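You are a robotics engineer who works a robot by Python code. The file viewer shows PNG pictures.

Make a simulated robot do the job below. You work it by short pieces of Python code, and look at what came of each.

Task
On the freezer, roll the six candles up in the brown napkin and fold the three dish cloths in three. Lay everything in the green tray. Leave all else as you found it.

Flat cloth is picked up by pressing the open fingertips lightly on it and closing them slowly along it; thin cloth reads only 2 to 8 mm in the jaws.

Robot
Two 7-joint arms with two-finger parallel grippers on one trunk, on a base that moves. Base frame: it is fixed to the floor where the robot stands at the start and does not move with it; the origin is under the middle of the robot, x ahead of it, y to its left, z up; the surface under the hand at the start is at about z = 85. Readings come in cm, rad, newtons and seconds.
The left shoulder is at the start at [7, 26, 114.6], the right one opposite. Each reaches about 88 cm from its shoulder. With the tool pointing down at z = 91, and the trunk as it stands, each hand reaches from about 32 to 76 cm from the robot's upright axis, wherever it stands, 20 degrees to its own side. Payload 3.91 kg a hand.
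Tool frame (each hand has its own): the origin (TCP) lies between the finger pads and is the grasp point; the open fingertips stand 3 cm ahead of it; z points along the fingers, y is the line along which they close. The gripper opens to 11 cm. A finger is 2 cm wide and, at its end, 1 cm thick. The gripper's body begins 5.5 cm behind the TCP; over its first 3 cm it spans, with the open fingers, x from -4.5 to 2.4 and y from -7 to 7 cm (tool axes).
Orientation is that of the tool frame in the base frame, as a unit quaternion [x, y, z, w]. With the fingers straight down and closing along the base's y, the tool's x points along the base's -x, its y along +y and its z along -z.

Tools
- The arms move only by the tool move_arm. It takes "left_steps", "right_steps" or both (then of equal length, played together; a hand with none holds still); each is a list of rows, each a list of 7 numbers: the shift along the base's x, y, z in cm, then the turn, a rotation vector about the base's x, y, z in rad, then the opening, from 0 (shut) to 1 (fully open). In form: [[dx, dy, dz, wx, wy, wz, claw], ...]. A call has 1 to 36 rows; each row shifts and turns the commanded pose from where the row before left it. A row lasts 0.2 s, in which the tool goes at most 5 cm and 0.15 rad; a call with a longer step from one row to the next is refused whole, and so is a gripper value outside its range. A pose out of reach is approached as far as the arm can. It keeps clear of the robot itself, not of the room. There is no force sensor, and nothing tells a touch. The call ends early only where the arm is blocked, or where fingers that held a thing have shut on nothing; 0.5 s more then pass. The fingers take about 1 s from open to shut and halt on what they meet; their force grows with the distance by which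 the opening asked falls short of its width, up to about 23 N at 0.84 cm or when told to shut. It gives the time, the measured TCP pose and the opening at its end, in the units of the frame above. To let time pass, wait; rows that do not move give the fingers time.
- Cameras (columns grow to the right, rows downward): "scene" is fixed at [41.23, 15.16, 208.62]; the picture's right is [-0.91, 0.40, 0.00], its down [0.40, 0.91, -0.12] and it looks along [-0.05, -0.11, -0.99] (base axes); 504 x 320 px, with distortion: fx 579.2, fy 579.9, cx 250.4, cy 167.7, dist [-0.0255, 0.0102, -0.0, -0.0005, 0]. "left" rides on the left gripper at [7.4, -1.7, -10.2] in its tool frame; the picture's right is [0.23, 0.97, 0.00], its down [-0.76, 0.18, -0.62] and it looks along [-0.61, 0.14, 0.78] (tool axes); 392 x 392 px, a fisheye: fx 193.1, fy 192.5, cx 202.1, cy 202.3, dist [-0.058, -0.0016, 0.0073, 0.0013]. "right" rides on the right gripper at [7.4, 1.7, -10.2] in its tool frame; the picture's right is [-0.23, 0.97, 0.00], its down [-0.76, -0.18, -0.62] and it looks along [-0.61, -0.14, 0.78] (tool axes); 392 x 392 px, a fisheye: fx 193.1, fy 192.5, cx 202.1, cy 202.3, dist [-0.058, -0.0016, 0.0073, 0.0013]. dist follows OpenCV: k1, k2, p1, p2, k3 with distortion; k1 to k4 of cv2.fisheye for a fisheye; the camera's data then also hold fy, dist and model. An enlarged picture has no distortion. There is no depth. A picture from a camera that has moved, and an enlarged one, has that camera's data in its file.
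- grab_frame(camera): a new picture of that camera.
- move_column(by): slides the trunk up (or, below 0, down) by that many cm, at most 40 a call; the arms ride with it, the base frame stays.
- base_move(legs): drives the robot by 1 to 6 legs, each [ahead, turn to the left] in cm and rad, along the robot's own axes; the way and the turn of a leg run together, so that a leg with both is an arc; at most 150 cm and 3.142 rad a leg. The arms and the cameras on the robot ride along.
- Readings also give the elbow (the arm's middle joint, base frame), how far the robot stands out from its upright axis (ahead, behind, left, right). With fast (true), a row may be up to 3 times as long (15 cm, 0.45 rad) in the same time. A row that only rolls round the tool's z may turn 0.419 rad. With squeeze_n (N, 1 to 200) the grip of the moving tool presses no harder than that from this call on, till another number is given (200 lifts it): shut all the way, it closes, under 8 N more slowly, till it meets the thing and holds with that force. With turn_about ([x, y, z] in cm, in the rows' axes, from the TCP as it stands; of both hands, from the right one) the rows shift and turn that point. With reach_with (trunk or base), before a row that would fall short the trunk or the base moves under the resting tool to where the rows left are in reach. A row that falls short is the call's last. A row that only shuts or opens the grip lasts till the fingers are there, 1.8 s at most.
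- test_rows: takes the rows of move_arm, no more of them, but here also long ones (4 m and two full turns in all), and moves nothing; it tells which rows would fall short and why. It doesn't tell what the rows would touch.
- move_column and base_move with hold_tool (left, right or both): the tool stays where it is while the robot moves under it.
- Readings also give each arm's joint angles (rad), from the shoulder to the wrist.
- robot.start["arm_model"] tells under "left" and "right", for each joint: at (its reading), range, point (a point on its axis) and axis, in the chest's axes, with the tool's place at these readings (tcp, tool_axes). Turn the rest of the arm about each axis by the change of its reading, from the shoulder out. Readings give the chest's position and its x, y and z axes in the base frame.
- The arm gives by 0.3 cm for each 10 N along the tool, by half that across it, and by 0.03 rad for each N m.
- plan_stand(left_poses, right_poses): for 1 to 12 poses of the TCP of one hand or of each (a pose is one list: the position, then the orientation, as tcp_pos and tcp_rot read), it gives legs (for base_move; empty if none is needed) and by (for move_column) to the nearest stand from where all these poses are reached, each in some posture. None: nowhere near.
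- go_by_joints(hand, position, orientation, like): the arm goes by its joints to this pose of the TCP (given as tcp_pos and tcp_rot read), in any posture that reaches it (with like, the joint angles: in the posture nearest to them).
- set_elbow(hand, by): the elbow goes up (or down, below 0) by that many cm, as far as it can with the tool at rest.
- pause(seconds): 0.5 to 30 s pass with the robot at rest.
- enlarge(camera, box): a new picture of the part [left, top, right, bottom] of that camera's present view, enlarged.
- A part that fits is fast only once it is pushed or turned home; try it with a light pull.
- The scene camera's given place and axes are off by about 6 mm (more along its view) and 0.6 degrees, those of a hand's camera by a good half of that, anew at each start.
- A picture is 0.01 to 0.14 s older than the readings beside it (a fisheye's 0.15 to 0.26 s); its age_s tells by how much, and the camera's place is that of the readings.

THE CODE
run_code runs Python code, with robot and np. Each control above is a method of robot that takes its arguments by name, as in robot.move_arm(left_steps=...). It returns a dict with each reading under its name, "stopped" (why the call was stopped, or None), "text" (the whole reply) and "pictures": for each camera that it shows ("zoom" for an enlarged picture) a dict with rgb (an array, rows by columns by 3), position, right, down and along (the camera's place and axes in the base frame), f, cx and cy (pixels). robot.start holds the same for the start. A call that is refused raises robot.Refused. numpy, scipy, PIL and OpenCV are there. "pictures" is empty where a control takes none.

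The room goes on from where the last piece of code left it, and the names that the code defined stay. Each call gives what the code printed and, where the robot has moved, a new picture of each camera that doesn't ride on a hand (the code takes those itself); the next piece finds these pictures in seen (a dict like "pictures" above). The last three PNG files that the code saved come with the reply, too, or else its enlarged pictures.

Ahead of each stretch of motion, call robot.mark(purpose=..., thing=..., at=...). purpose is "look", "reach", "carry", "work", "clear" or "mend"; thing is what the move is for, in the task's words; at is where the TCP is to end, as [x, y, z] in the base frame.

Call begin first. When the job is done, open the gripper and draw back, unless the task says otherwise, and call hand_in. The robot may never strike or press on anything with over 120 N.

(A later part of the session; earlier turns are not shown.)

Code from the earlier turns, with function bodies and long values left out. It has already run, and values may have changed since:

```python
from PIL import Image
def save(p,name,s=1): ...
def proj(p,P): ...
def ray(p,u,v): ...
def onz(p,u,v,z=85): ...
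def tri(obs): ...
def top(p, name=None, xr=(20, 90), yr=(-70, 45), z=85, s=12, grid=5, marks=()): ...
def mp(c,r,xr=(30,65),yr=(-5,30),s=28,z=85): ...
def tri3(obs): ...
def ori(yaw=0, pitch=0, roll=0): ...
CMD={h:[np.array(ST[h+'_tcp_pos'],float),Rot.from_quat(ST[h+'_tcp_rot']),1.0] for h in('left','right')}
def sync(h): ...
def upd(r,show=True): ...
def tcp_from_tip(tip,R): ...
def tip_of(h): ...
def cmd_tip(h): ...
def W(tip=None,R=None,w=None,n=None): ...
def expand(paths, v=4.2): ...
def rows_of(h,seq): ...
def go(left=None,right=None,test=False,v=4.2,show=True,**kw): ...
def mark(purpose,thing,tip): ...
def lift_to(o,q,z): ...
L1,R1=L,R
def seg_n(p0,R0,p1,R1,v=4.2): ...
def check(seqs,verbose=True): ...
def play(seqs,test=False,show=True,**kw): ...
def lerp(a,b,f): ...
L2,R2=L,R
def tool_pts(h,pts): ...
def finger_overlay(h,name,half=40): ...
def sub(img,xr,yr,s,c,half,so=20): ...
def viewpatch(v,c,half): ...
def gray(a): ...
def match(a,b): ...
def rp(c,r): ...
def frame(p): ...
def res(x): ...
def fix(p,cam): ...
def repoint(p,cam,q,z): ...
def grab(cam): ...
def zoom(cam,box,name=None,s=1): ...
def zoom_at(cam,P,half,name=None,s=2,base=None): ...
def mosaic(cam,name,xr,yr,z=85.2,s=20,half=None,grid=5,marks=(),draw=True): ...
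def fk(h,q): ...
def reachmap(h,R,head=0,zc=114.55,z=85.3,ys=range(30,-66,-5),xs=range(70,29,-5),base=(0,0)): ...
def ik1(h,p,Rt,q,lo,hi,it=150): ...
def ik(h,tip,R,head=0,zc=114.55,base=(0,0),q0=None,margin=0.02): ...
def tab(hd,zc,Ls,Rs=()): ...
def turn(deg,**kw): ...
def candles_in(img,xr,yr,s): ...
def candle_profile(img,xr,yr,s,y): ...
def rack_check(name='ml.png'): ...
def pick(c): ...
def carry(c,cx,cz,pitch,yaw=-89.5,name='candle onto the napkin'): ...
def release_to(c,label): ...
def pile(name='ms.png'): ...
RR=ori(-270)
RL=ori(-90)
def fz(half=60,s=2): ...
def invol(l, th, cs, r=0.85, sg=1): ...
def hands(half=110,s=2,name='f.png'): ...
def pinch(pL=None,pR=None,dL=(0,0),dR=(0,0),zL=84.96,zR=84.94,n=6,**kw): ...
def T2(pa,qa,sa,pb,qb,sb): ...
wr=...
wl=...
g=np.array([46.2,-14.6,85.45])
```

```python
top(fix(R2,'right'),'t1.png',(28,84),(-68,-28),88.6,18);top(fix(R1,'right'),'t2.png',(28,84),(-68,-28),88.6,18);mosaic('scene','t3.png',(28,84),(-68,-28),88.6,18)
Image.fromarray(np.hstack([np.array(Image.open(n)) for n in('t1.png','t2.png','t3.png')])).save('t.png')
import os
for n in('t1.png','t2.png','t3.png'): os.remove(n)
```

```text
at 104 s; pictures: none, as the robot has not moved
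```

View /workdir/runs/start0/t.png

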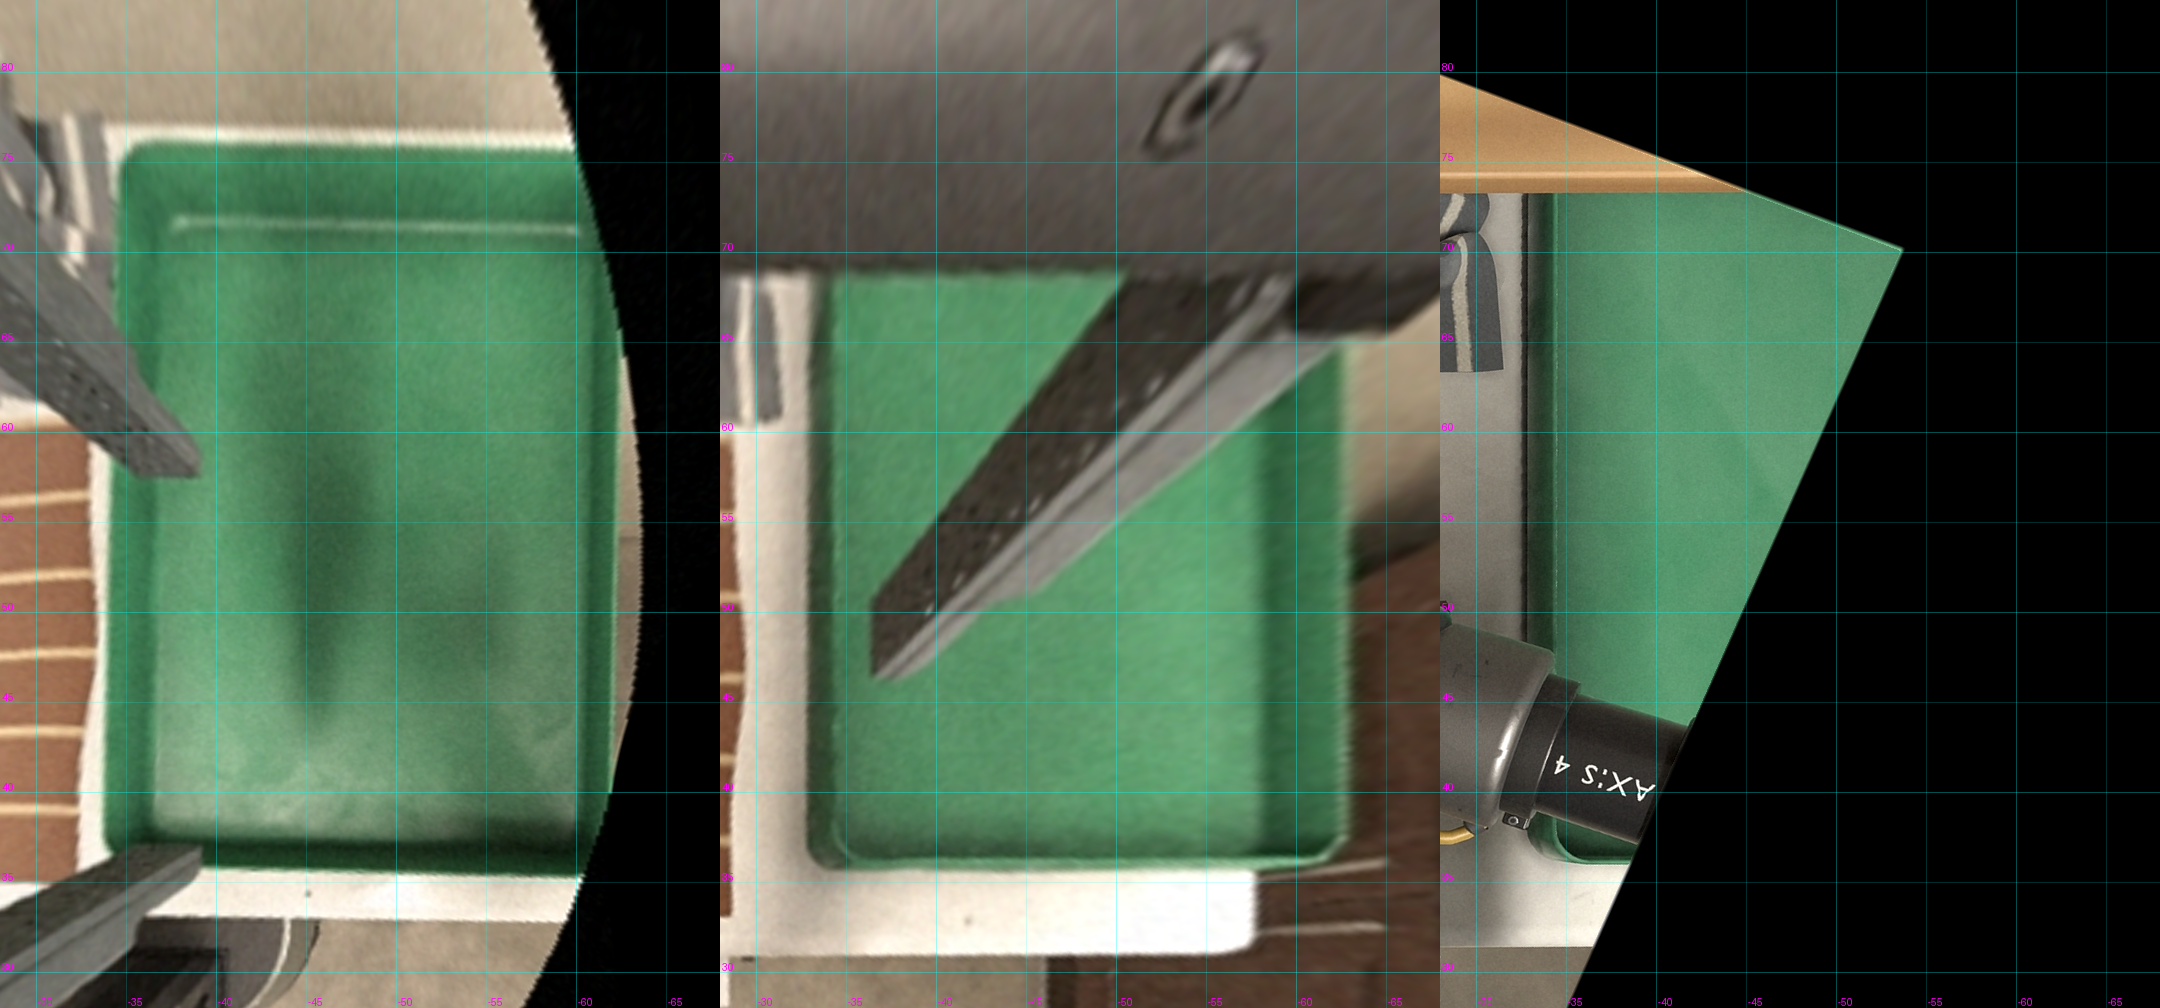

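```python
t0=cmd_tip('right');mark('carry','napkin roll to the green tray',[55,-56.3,85.8])
go(None,[W(t0+[0,0,.5],None,0,1),W(t0+[0,0,2],None,0,1),W(t0+[0,-.5,5],None,0,1),W(t0+[.5,-2,9],ori(-266),0,1)])
a=zoom_at('right',tool_pts('right',[0,0,2.5]),130,'z1.png',2);b=grab('left');save(b,'z2.png',2);mosaic('scene','ms.png',(29,66),(-38,4),s=22,z=95);
```

```text
t 105.5 stop: None
  left [51.93, 9.02, 99.05] cmd [52.  9. 99.] dang 0.002 w 3.46 elb [44.6, 31.0, 133.19] q [ 2.17  0.44 -2.11  1.97 -1.12  0.39  1.69]
  right [46.79, -16.57, 97.54] cmd [ 46.9  -16.6   97.45] dang 0.006 w 5.04 elb [34.1, -36.1, 131.5] q [ 2.06  0.13 -1.98  1.79 -1.13  0.4   1.37]
at 106 s; pictures: scene, z1.png, z2.png, ms.png
```

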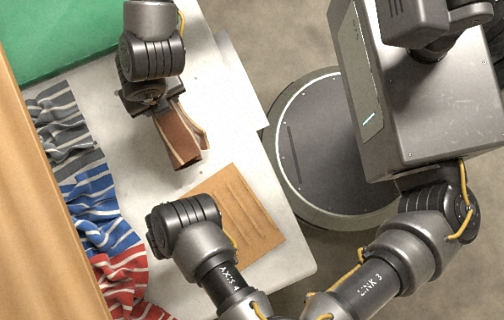

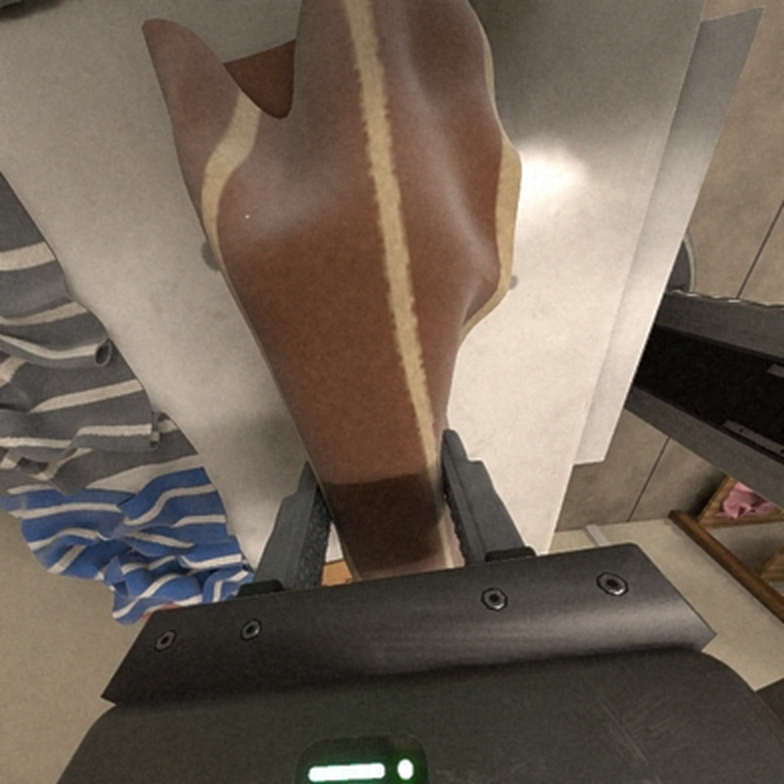

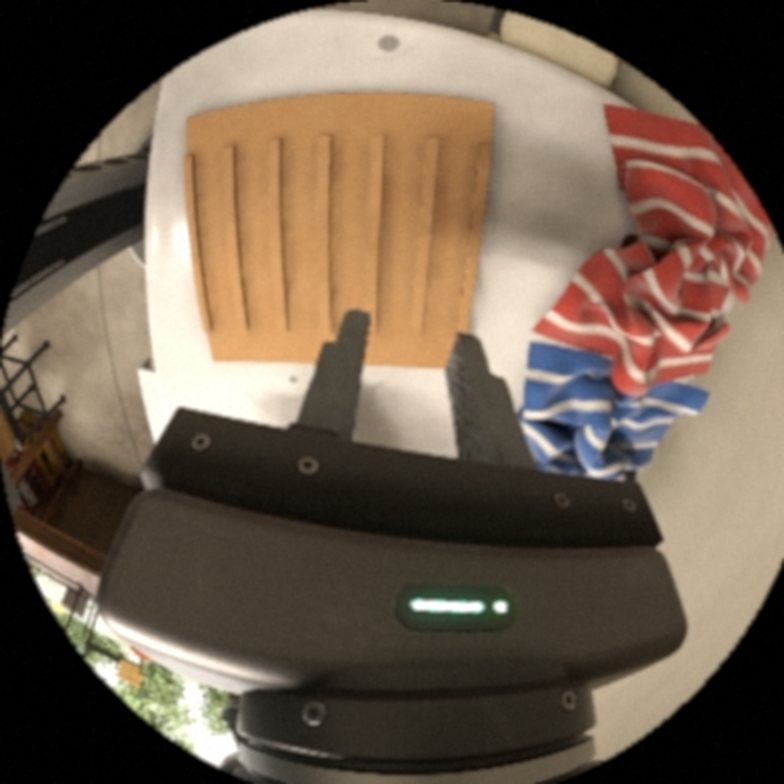

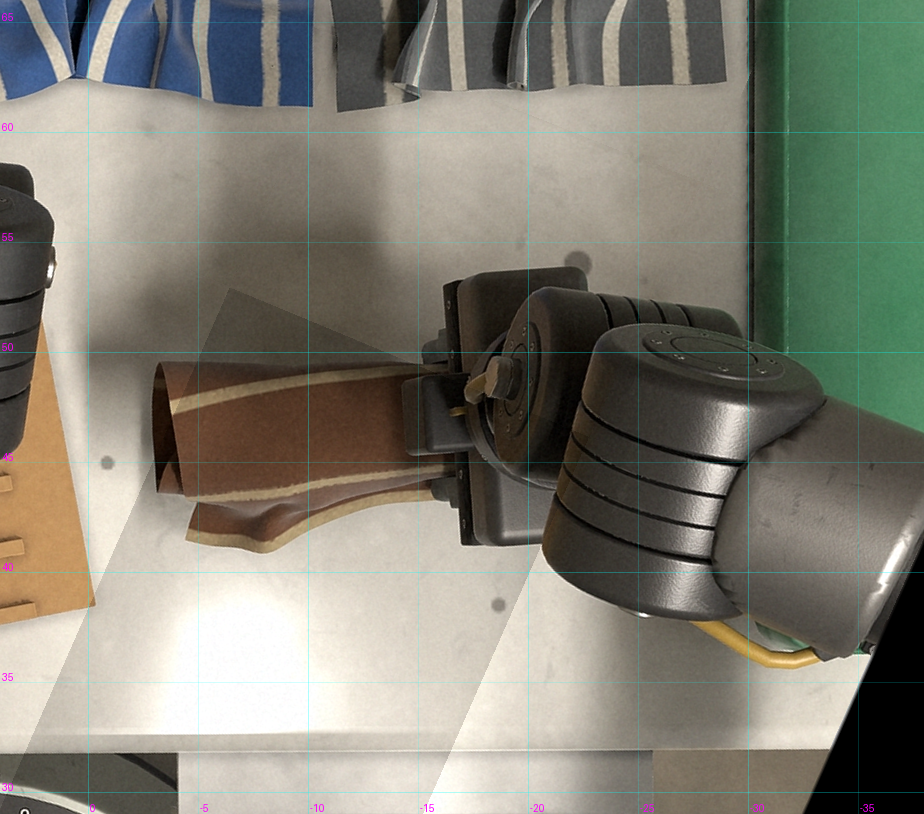

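```python
FZ=85.4
def byF(Fy,Fz,phi,hw=2.52,x=55.0):
    e=np.array([0,np.cos(np.radians(phi)),-np.sin(np.radians(phi))]);return np.array([x,Fy,Fz])-hw*e,ori(-360,0,-phi)
T,Rr=byF(-58.2,91.2,50)
wr=[W([50,-34,97],ori(-305,0,-12),0),W([54.5,-55,96],ori(-352,0,-42),0),W(T,Rr,0,2)]
if go(None,wr,test=True):
    go(None,wr)
    a=zoom_at('right',tool_pts('right',[0,0,2.5]),130,'z1.png',2);save(grab('right'),'z2.png',2.5)
```

```text
15 rows: every row is in reach
t 109.0 stop: stopped in row 6 (right hand): the held thing left the tool; the commanded pose is now the measured one
  left [51.95, 9.03, 99.03] cmd [52.  9. 99.] dang 0.002 w 3.46 elb [44.6, 31.0, 133.19] q [ 2.17  0.44 -2.11  1.97 -1.12  0.4   1.69]
  right [49.55, -31.15, 99.63] cmd [ 55.   -57.52  95.06] dang 1.232 w 1.26 elb [31.3, -40.7, 133.5] q [ 2.15  0.26 -2.18  1.7  -1.24  0.41  1.63]
STOPPED time: 109.0
left_tcp_pos: [51.95, 9.03, 99.03]
left_tcp_rot: [0.707, 0.707, 0.0, 0.001]
left_grip_width: 3.46
left_joint angles: [2.169, 0.438, -2.107, 1.969, -1.124, 0.396, 1.686]
left_elbow: [44.6, 31.0, 133.19]
right_tcp_pos: [49.55, -31.15, 99.63]
right_tcp_rot: [-0.498, 0.863, -0.082, -0.041]
right_grip_width: 1.26
right_joint angles: [2.15, 0.258, -2.18, 1.698, -1.243, 0.414, 1.628]
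right_elbow: [31.3, -40.7, 133.5]
right joints allow a turn about the tool's z of: [1.396, -4.712]
trunk travel left (down, up): [-65.6, 28.4]
robot x, y, heading: [-0.03, 0.15, -0.21]
stands out: [61.0, 28.0, 47.0, 41.0]
chest position: [0.04, 0.01, 114.58]
chest axes: [[0.9778, -0.2097, -0.0003], [0.2097, 0.9778, -0.0001], [0.0003, 0.0001, 1.0]]
stopped in row 6 (right hand): the held thing left the tool; the commanded pose is now the measured one
Traceback (most recent call last):
  File "code57", line 8, in <module>
    go(None,wr)
    ~~^^^^^^^^^
  File "code9", line 50, in go
    return play(expand(paths,v),test,show,**kw)
  File "code10", line 28, in play
    raise RuntimeError('stopped')
RuntimeError: stopped
at 109 s; pictures: scene
```

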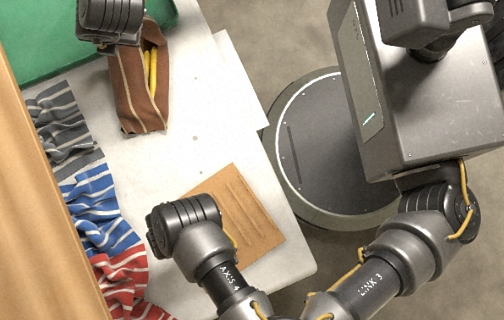

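```python
mosaic('scene','ms.png',(29,70),(-52,-4),s=22,z=86.5);save(grab('right'),'z2.png',2.5);mosaic('right','mr.png',(29,70),(-52,-4),s=22,z=86.5);
```

```text
at 109 s; pictures: ms.png, z2.png, mr.png
```

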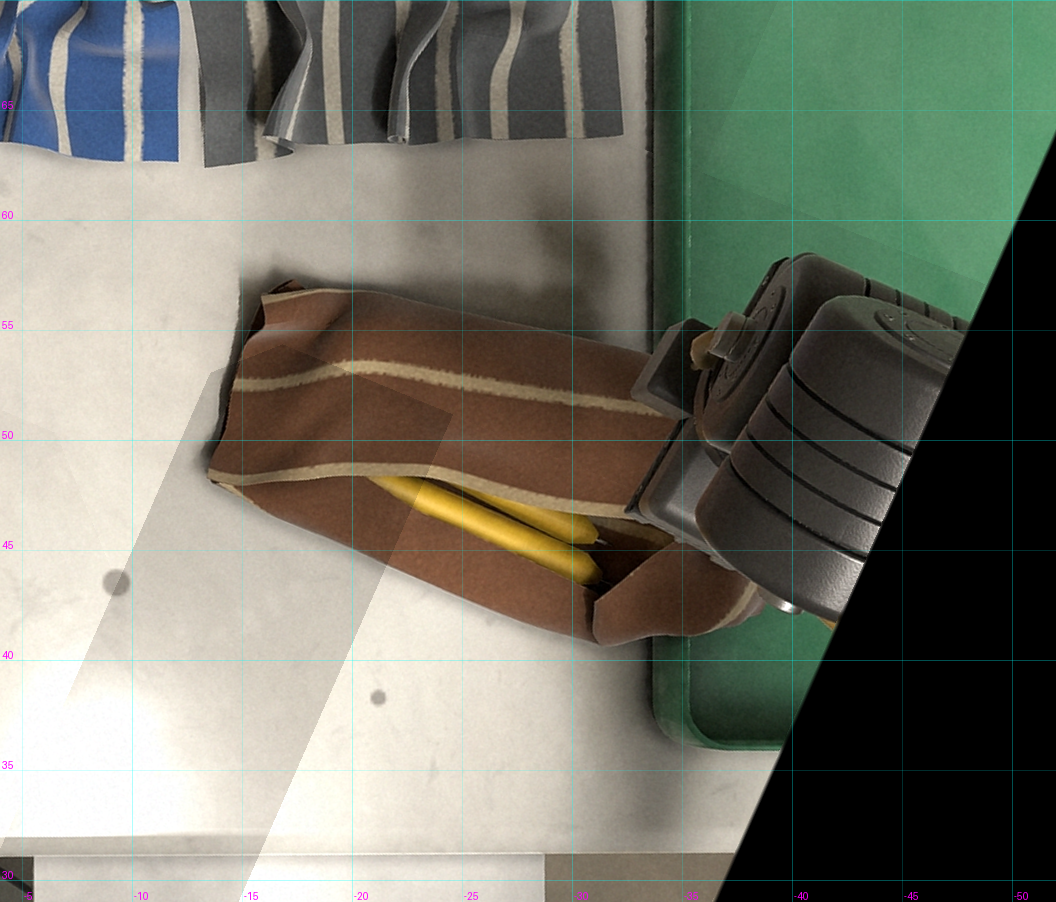

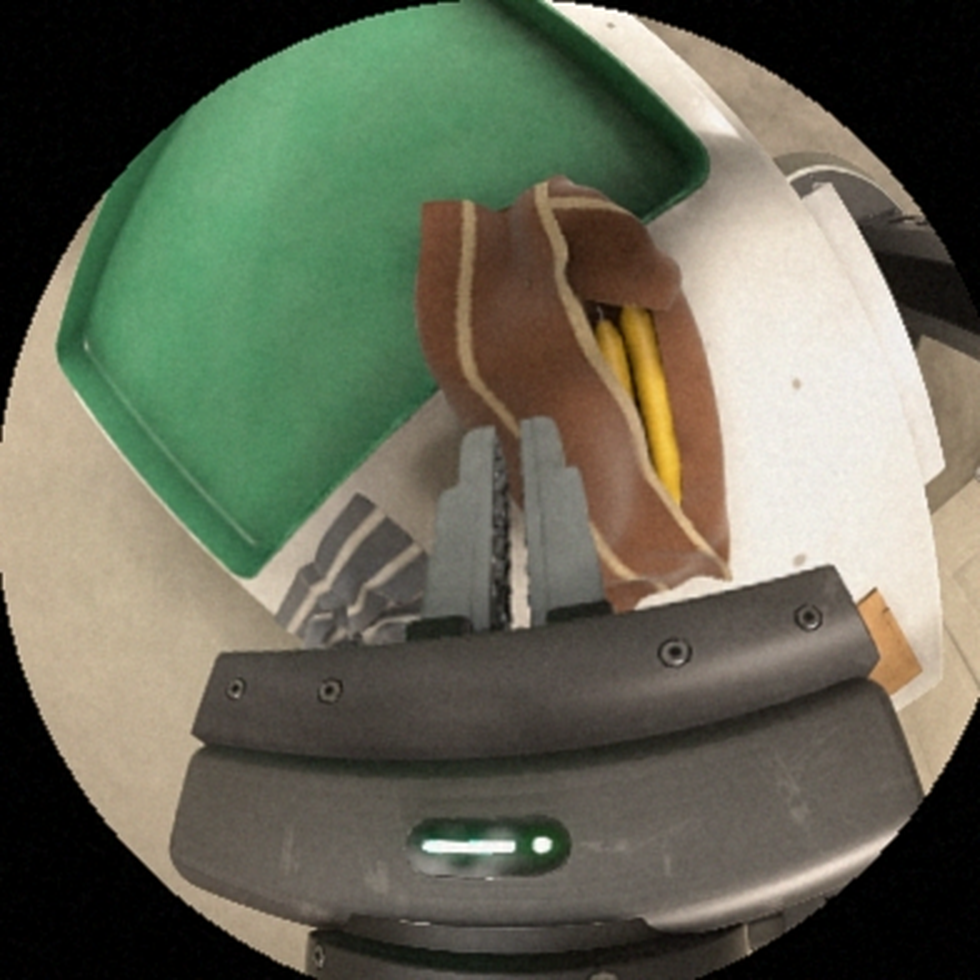

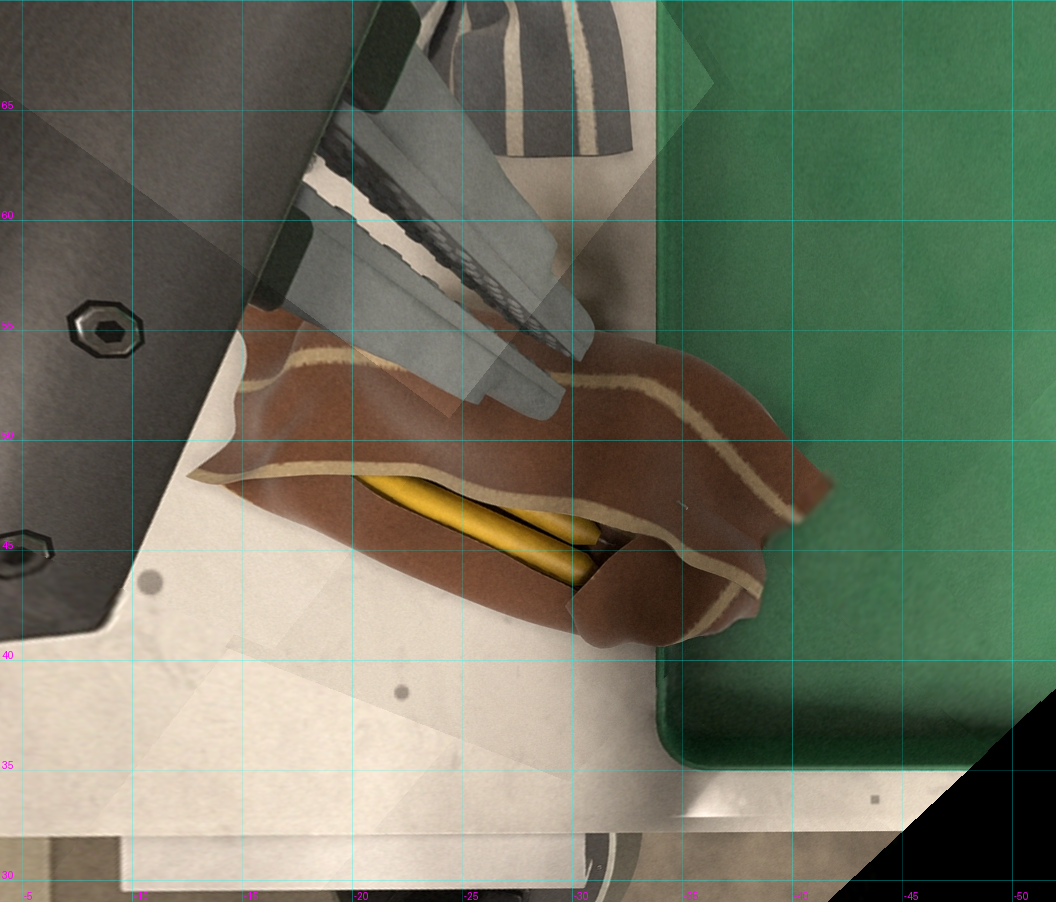

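```python
CMD['right'][2]=0.0
mark('mend','napkin with the candles',[52,-12,91])
go([W([52,-9.5,91.5],ori(-100),6)],[W([46,-44,97],ori(-275),4.6)],squeeze_n=200)
mosaic('scene','ms.png',(33,66),(-48,-6),s=26,z=86.3);mosaic('right','mr.png',(33,66),(-48,-6),s=26,z=86.3);a=zoom_at('left',[52,-16,86],75,'z1.png',2.5)
```

```text
t 111.8 stop: None
  left [51.95, -9.6, 94.59] cmd [52.  -9.5 94.5] dang 0.005 w 6.05 elb [45.7, 12.9, 129.0] q [ 2.   -0.03 -2.05  1.54 -1.09  0.44  1.61]
  right [45.91, -44.21, 99.95] cmd [ 46. -44. 100.] dang 0.004 w 4.57 elb [23.6, -52.0, 132.5] q [ 2.22  0.61 -2.31  1.71 -1.18  0.47  0.87]
at 112 s; pictures: scene, ms.png, mr.png, z1.png
```

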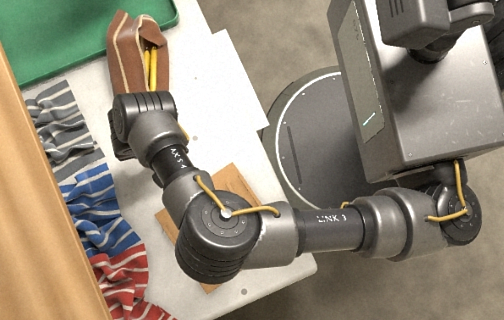

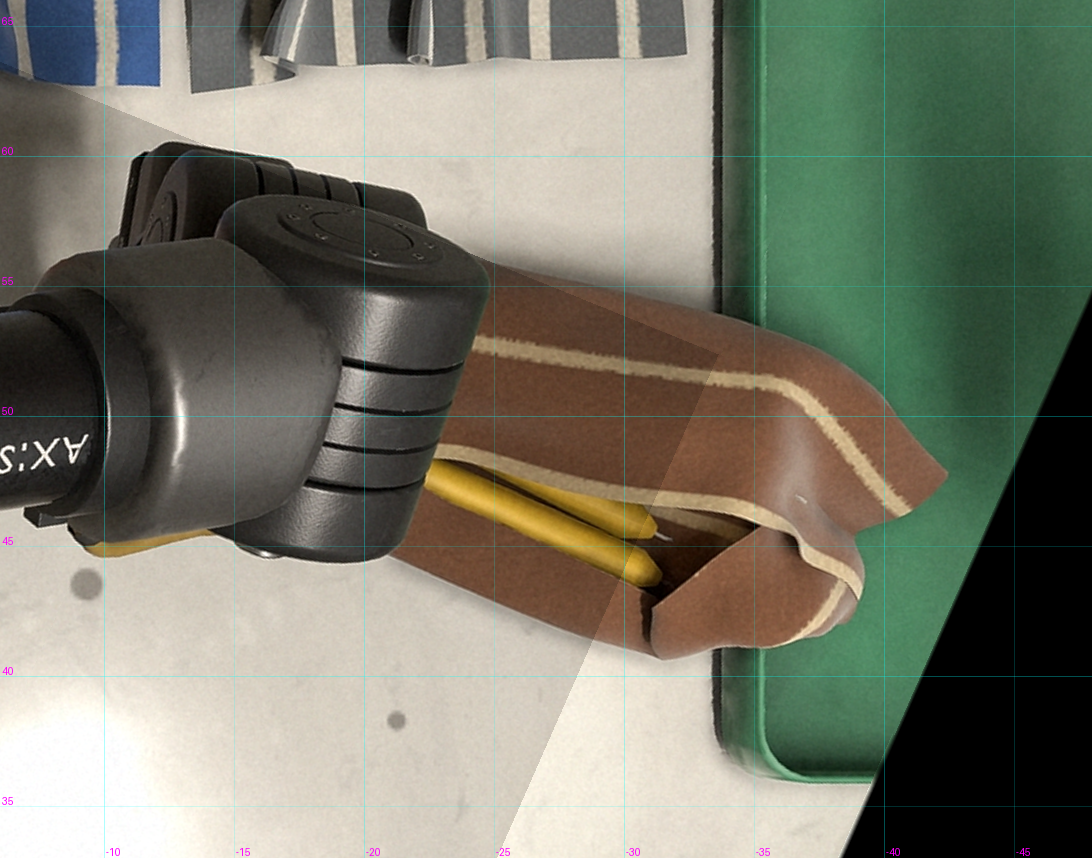

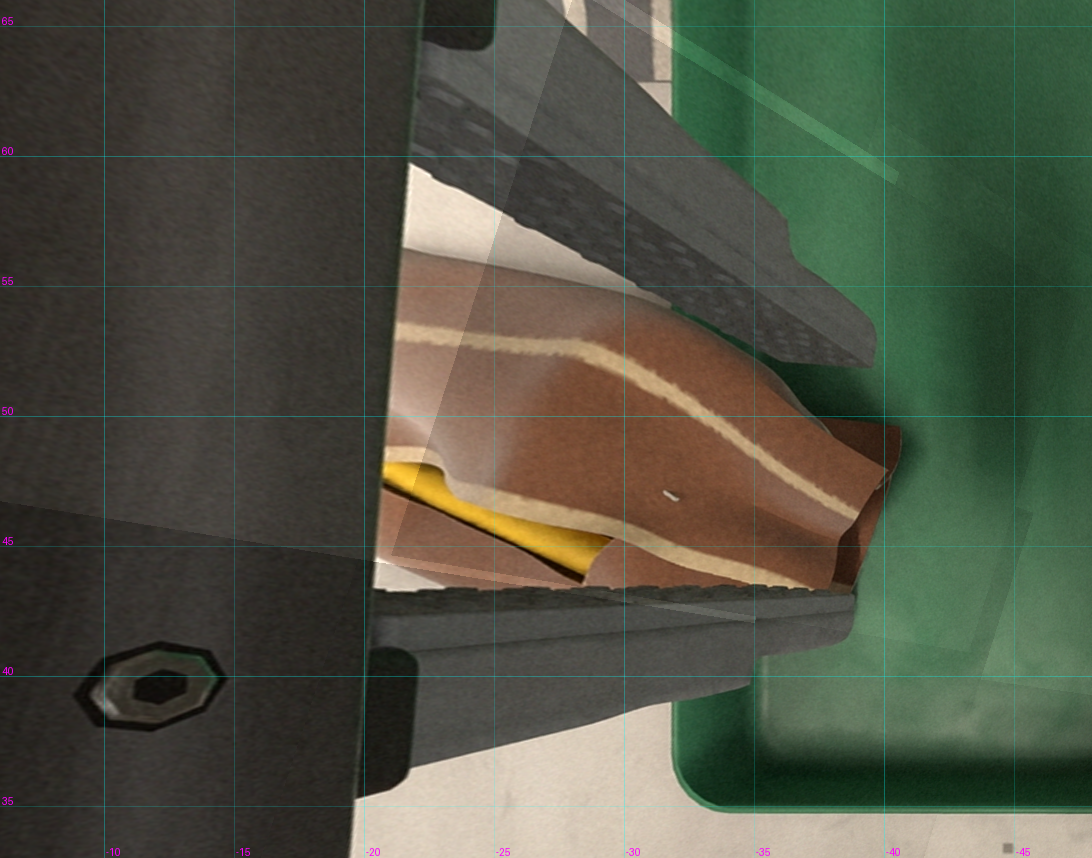

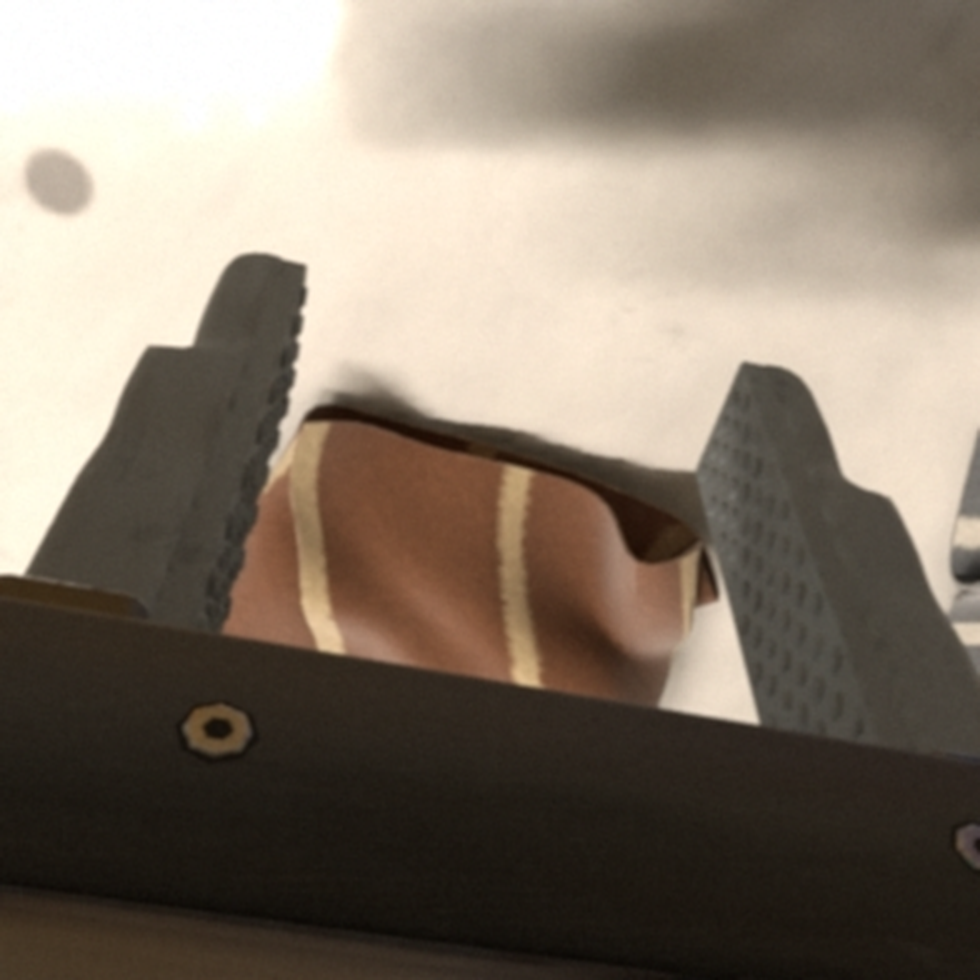

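```python
g=np.array([52.15,-15.7,85.0]);Rg=ori(-107)
go([W(g+[0,0,4.3],Rg,10.6,3),W(g+[0,0,1.8],None,None,1),W(g+[0,0,.5],None,None,1),W(g,None,None,1)],show=False)
a=zoom_at('left',tool_pts('left',[0,0,2.5]),100,'z1.png',2)
go([W(None,None,0,9),W(None,None,0,1)])
a=zoom_at('left',tool_pts('left',[0,0,2.5]),100,'z2.png',2)
```

```text
t 118.7 stop: None
  left [52.09, -15.66, 88.1] cmd [ 52.15 -15.7   88.  ] dang 0.003 w 0.32 elb [44.5, 5.9, 123.6] q [ 1.87 -0.22 -2.15  1.28 -1.02  0.45  1.46]
  right [45.88, -44.19, 99.97] cmd [ 46. -44. 100.] dang 0.005 w 4.57 elb [23.6, -52.0, 132.5] q [ 2.22  0.61 -2.31  1.71 -1.18  0.47  0.87]
at 119 s; pictures: scene, z1.png, z2.png
```

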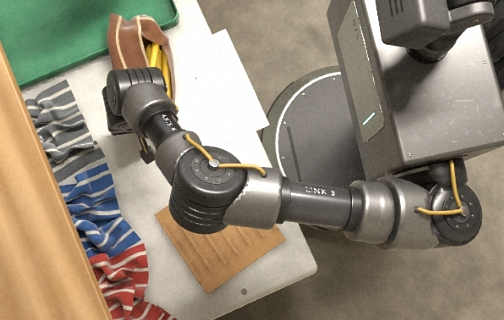

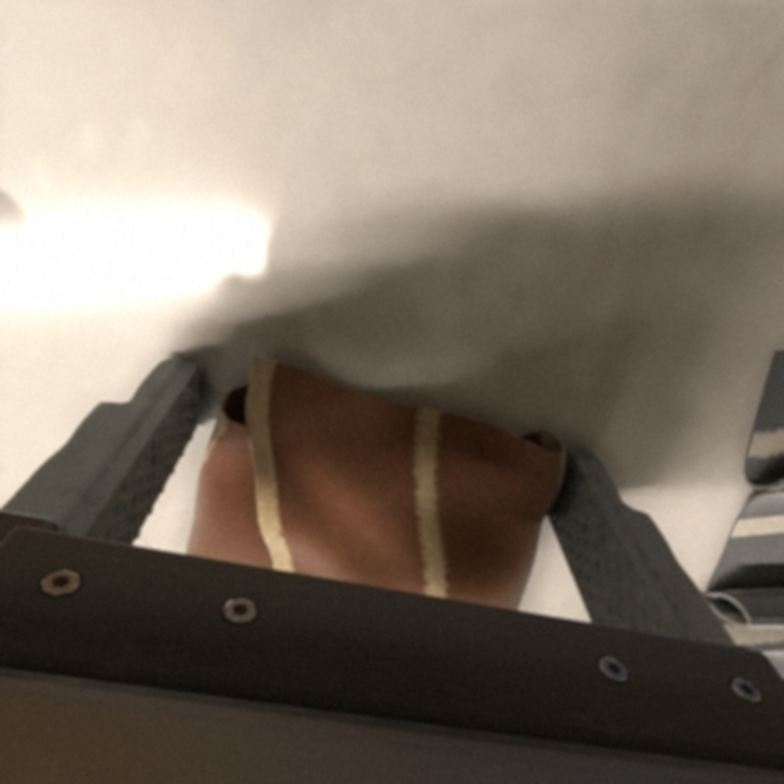

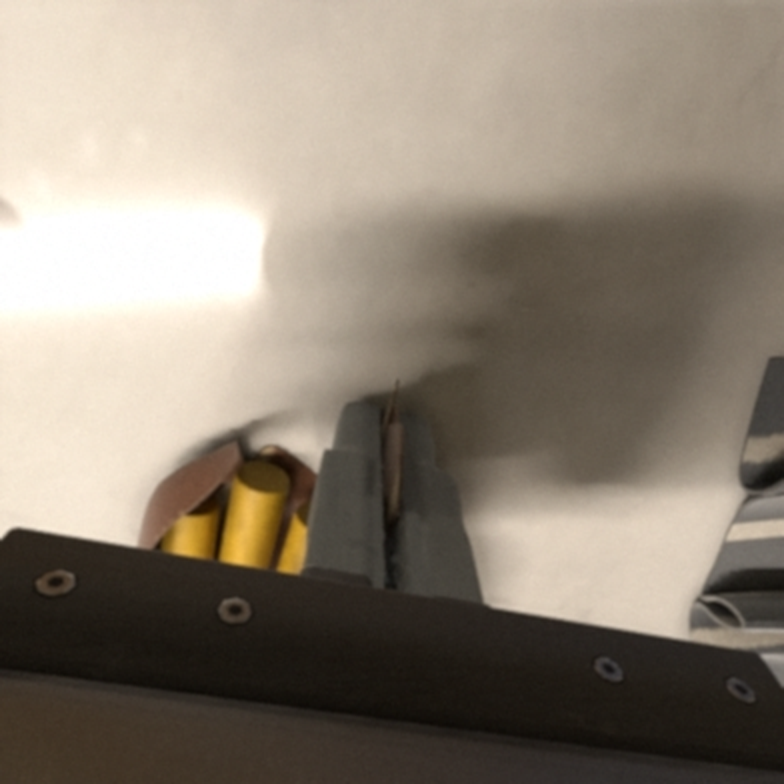

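```python
mosaic('scene','ms.png',(33,66),(-48,-6),s=26,z=86.3);mosaic('left','ml.png',(38,62),(-30,-6),s=32,z=86);a=zoom_at('right',[48,-28,87],70,'z1.png',2.5)
```

```text
at 119 s; pictures: ms.png, ml.png, z1.png
```

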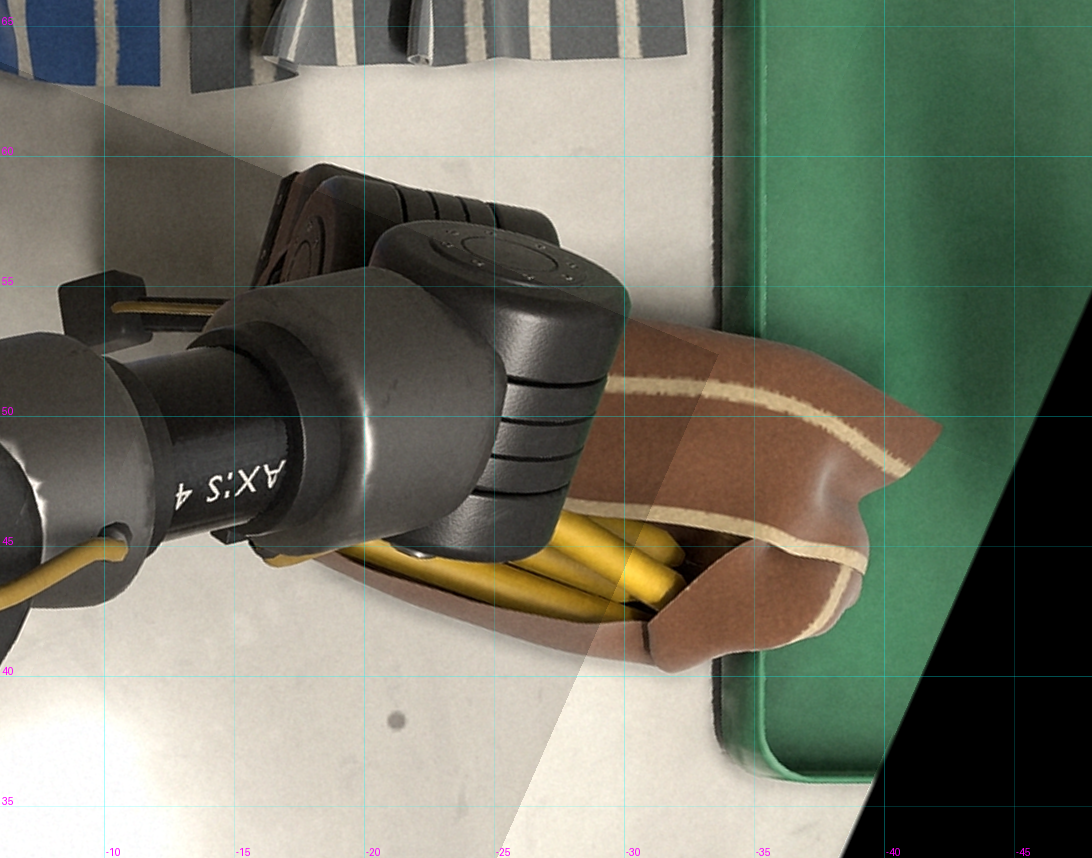

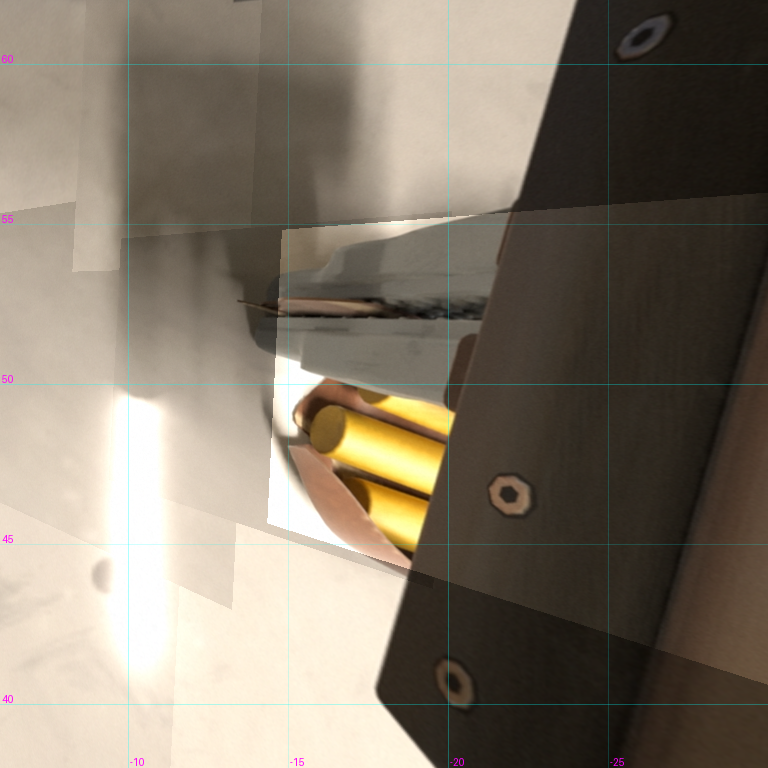

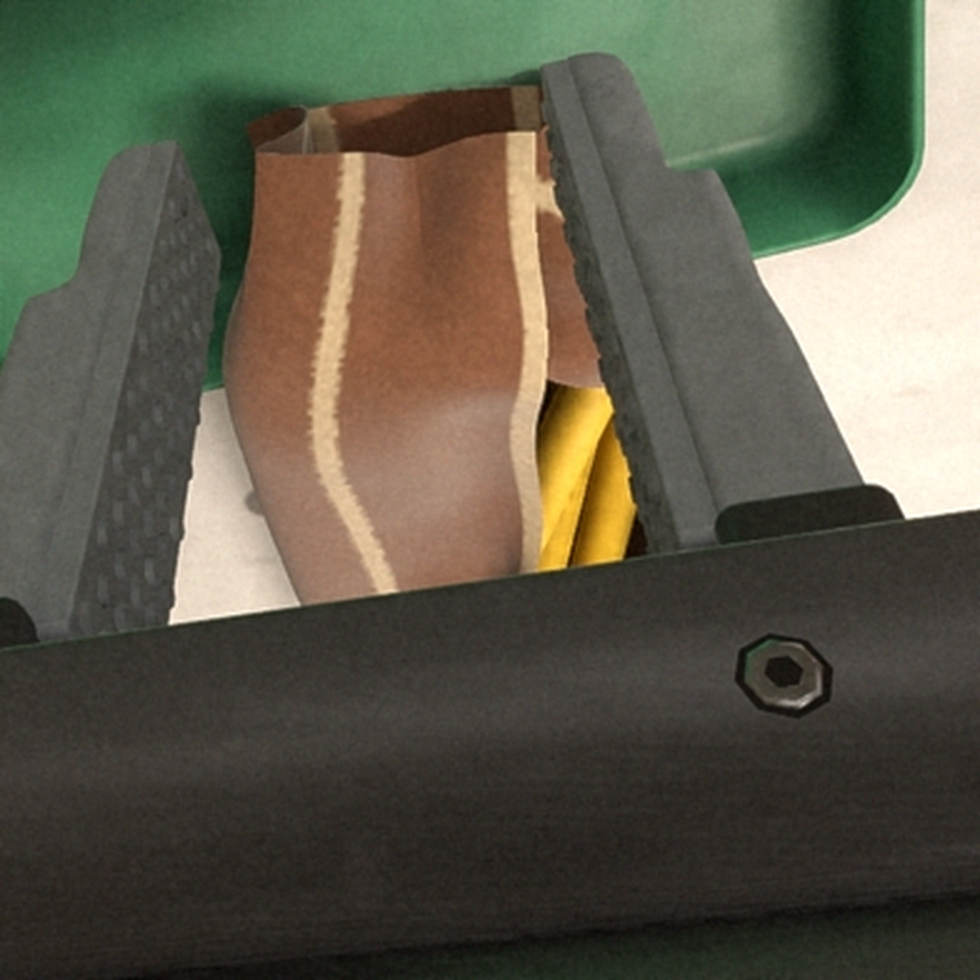

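```python
mark('mend','napkin with the candles',[52,-2,86])
go([W([52.15,-15.2,85.6],None,0,1),W([52,-2.2,85.9],ori(-95),0,11)])
mosaic('scene','ms.png',(33,66),(-42,2),s=26,z=86.0);mosaic('left','ml.png',(38,62),(-20,6),s=32,z=86);
```

```text
t 121.6 stop: None
  left [52.0, -2.16, 89.0] cmd [52.  -2.2 88.9] dang 0.006 w 0.29 elb [48.1, 19.0, 126.4] q [ 1.93  0.14 -2.13  1.74 -1.02  0.26  1.7 ]
  right [45.89, -44.15, 99.97] cmd [ 46. -44. 100.] dang 0.006 w 4.57 elb [23.6, -52.0, 132.5] q [ 2.22  0.61 -2.31  1.71 -1.18  0.47  0.87]
at 122 s; pictures: scene, ms.png, ml.png
```

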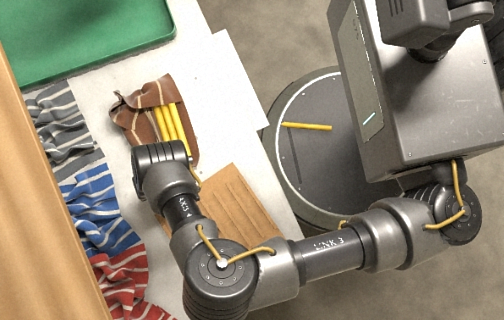

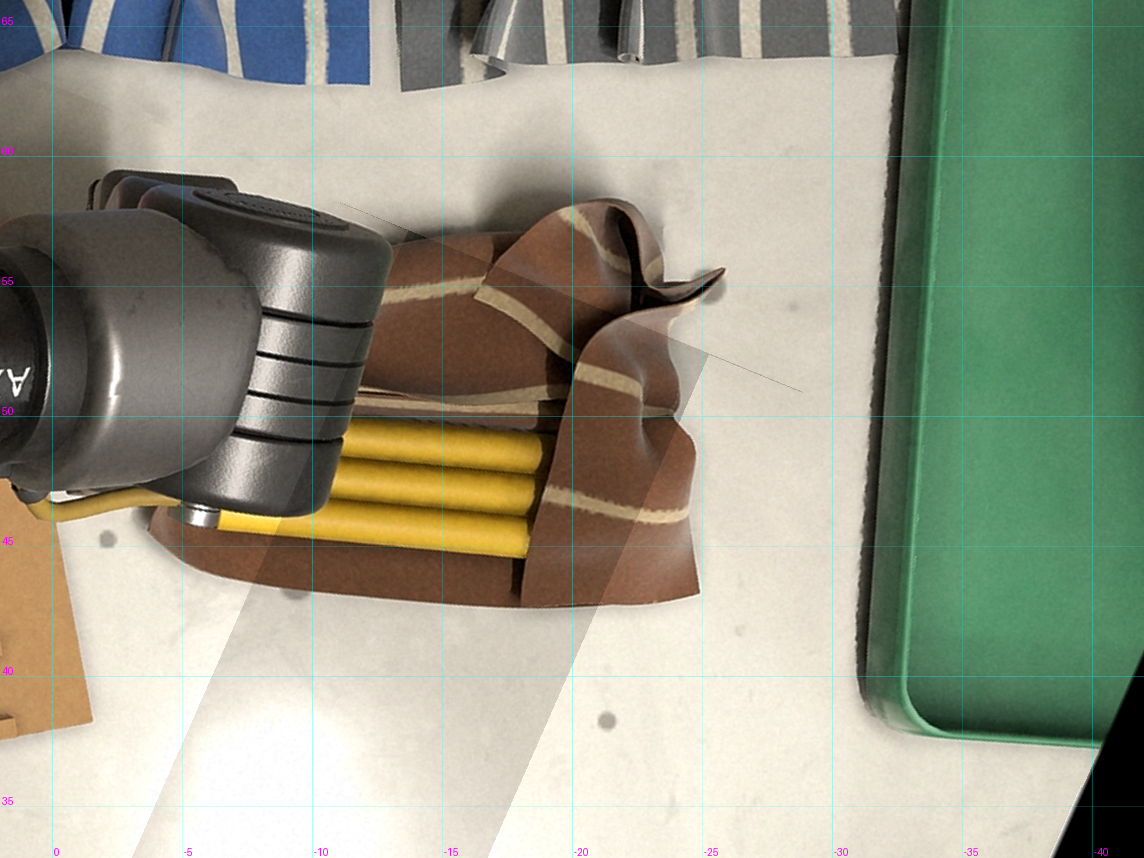

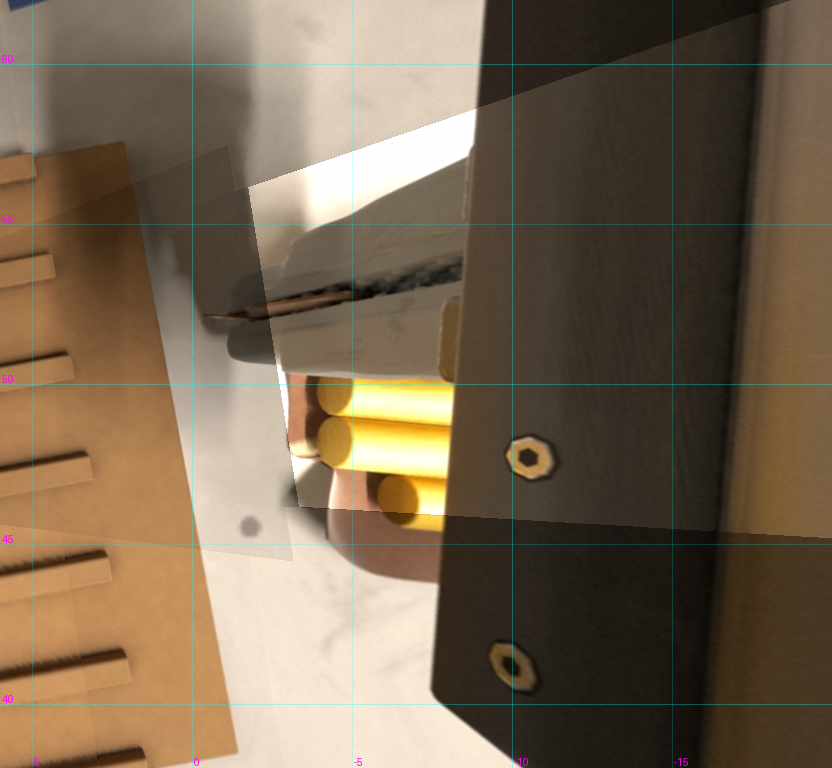

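```python
zs=zoom('scene',[262,96,352,153],'z1.png',2.4);save(grab('right'),'z2.png',2.5);save(grab('left'),'z3.png',2.5)
```

```text
at 122 s; pictures: z1.png, z2.png, z3.png
```

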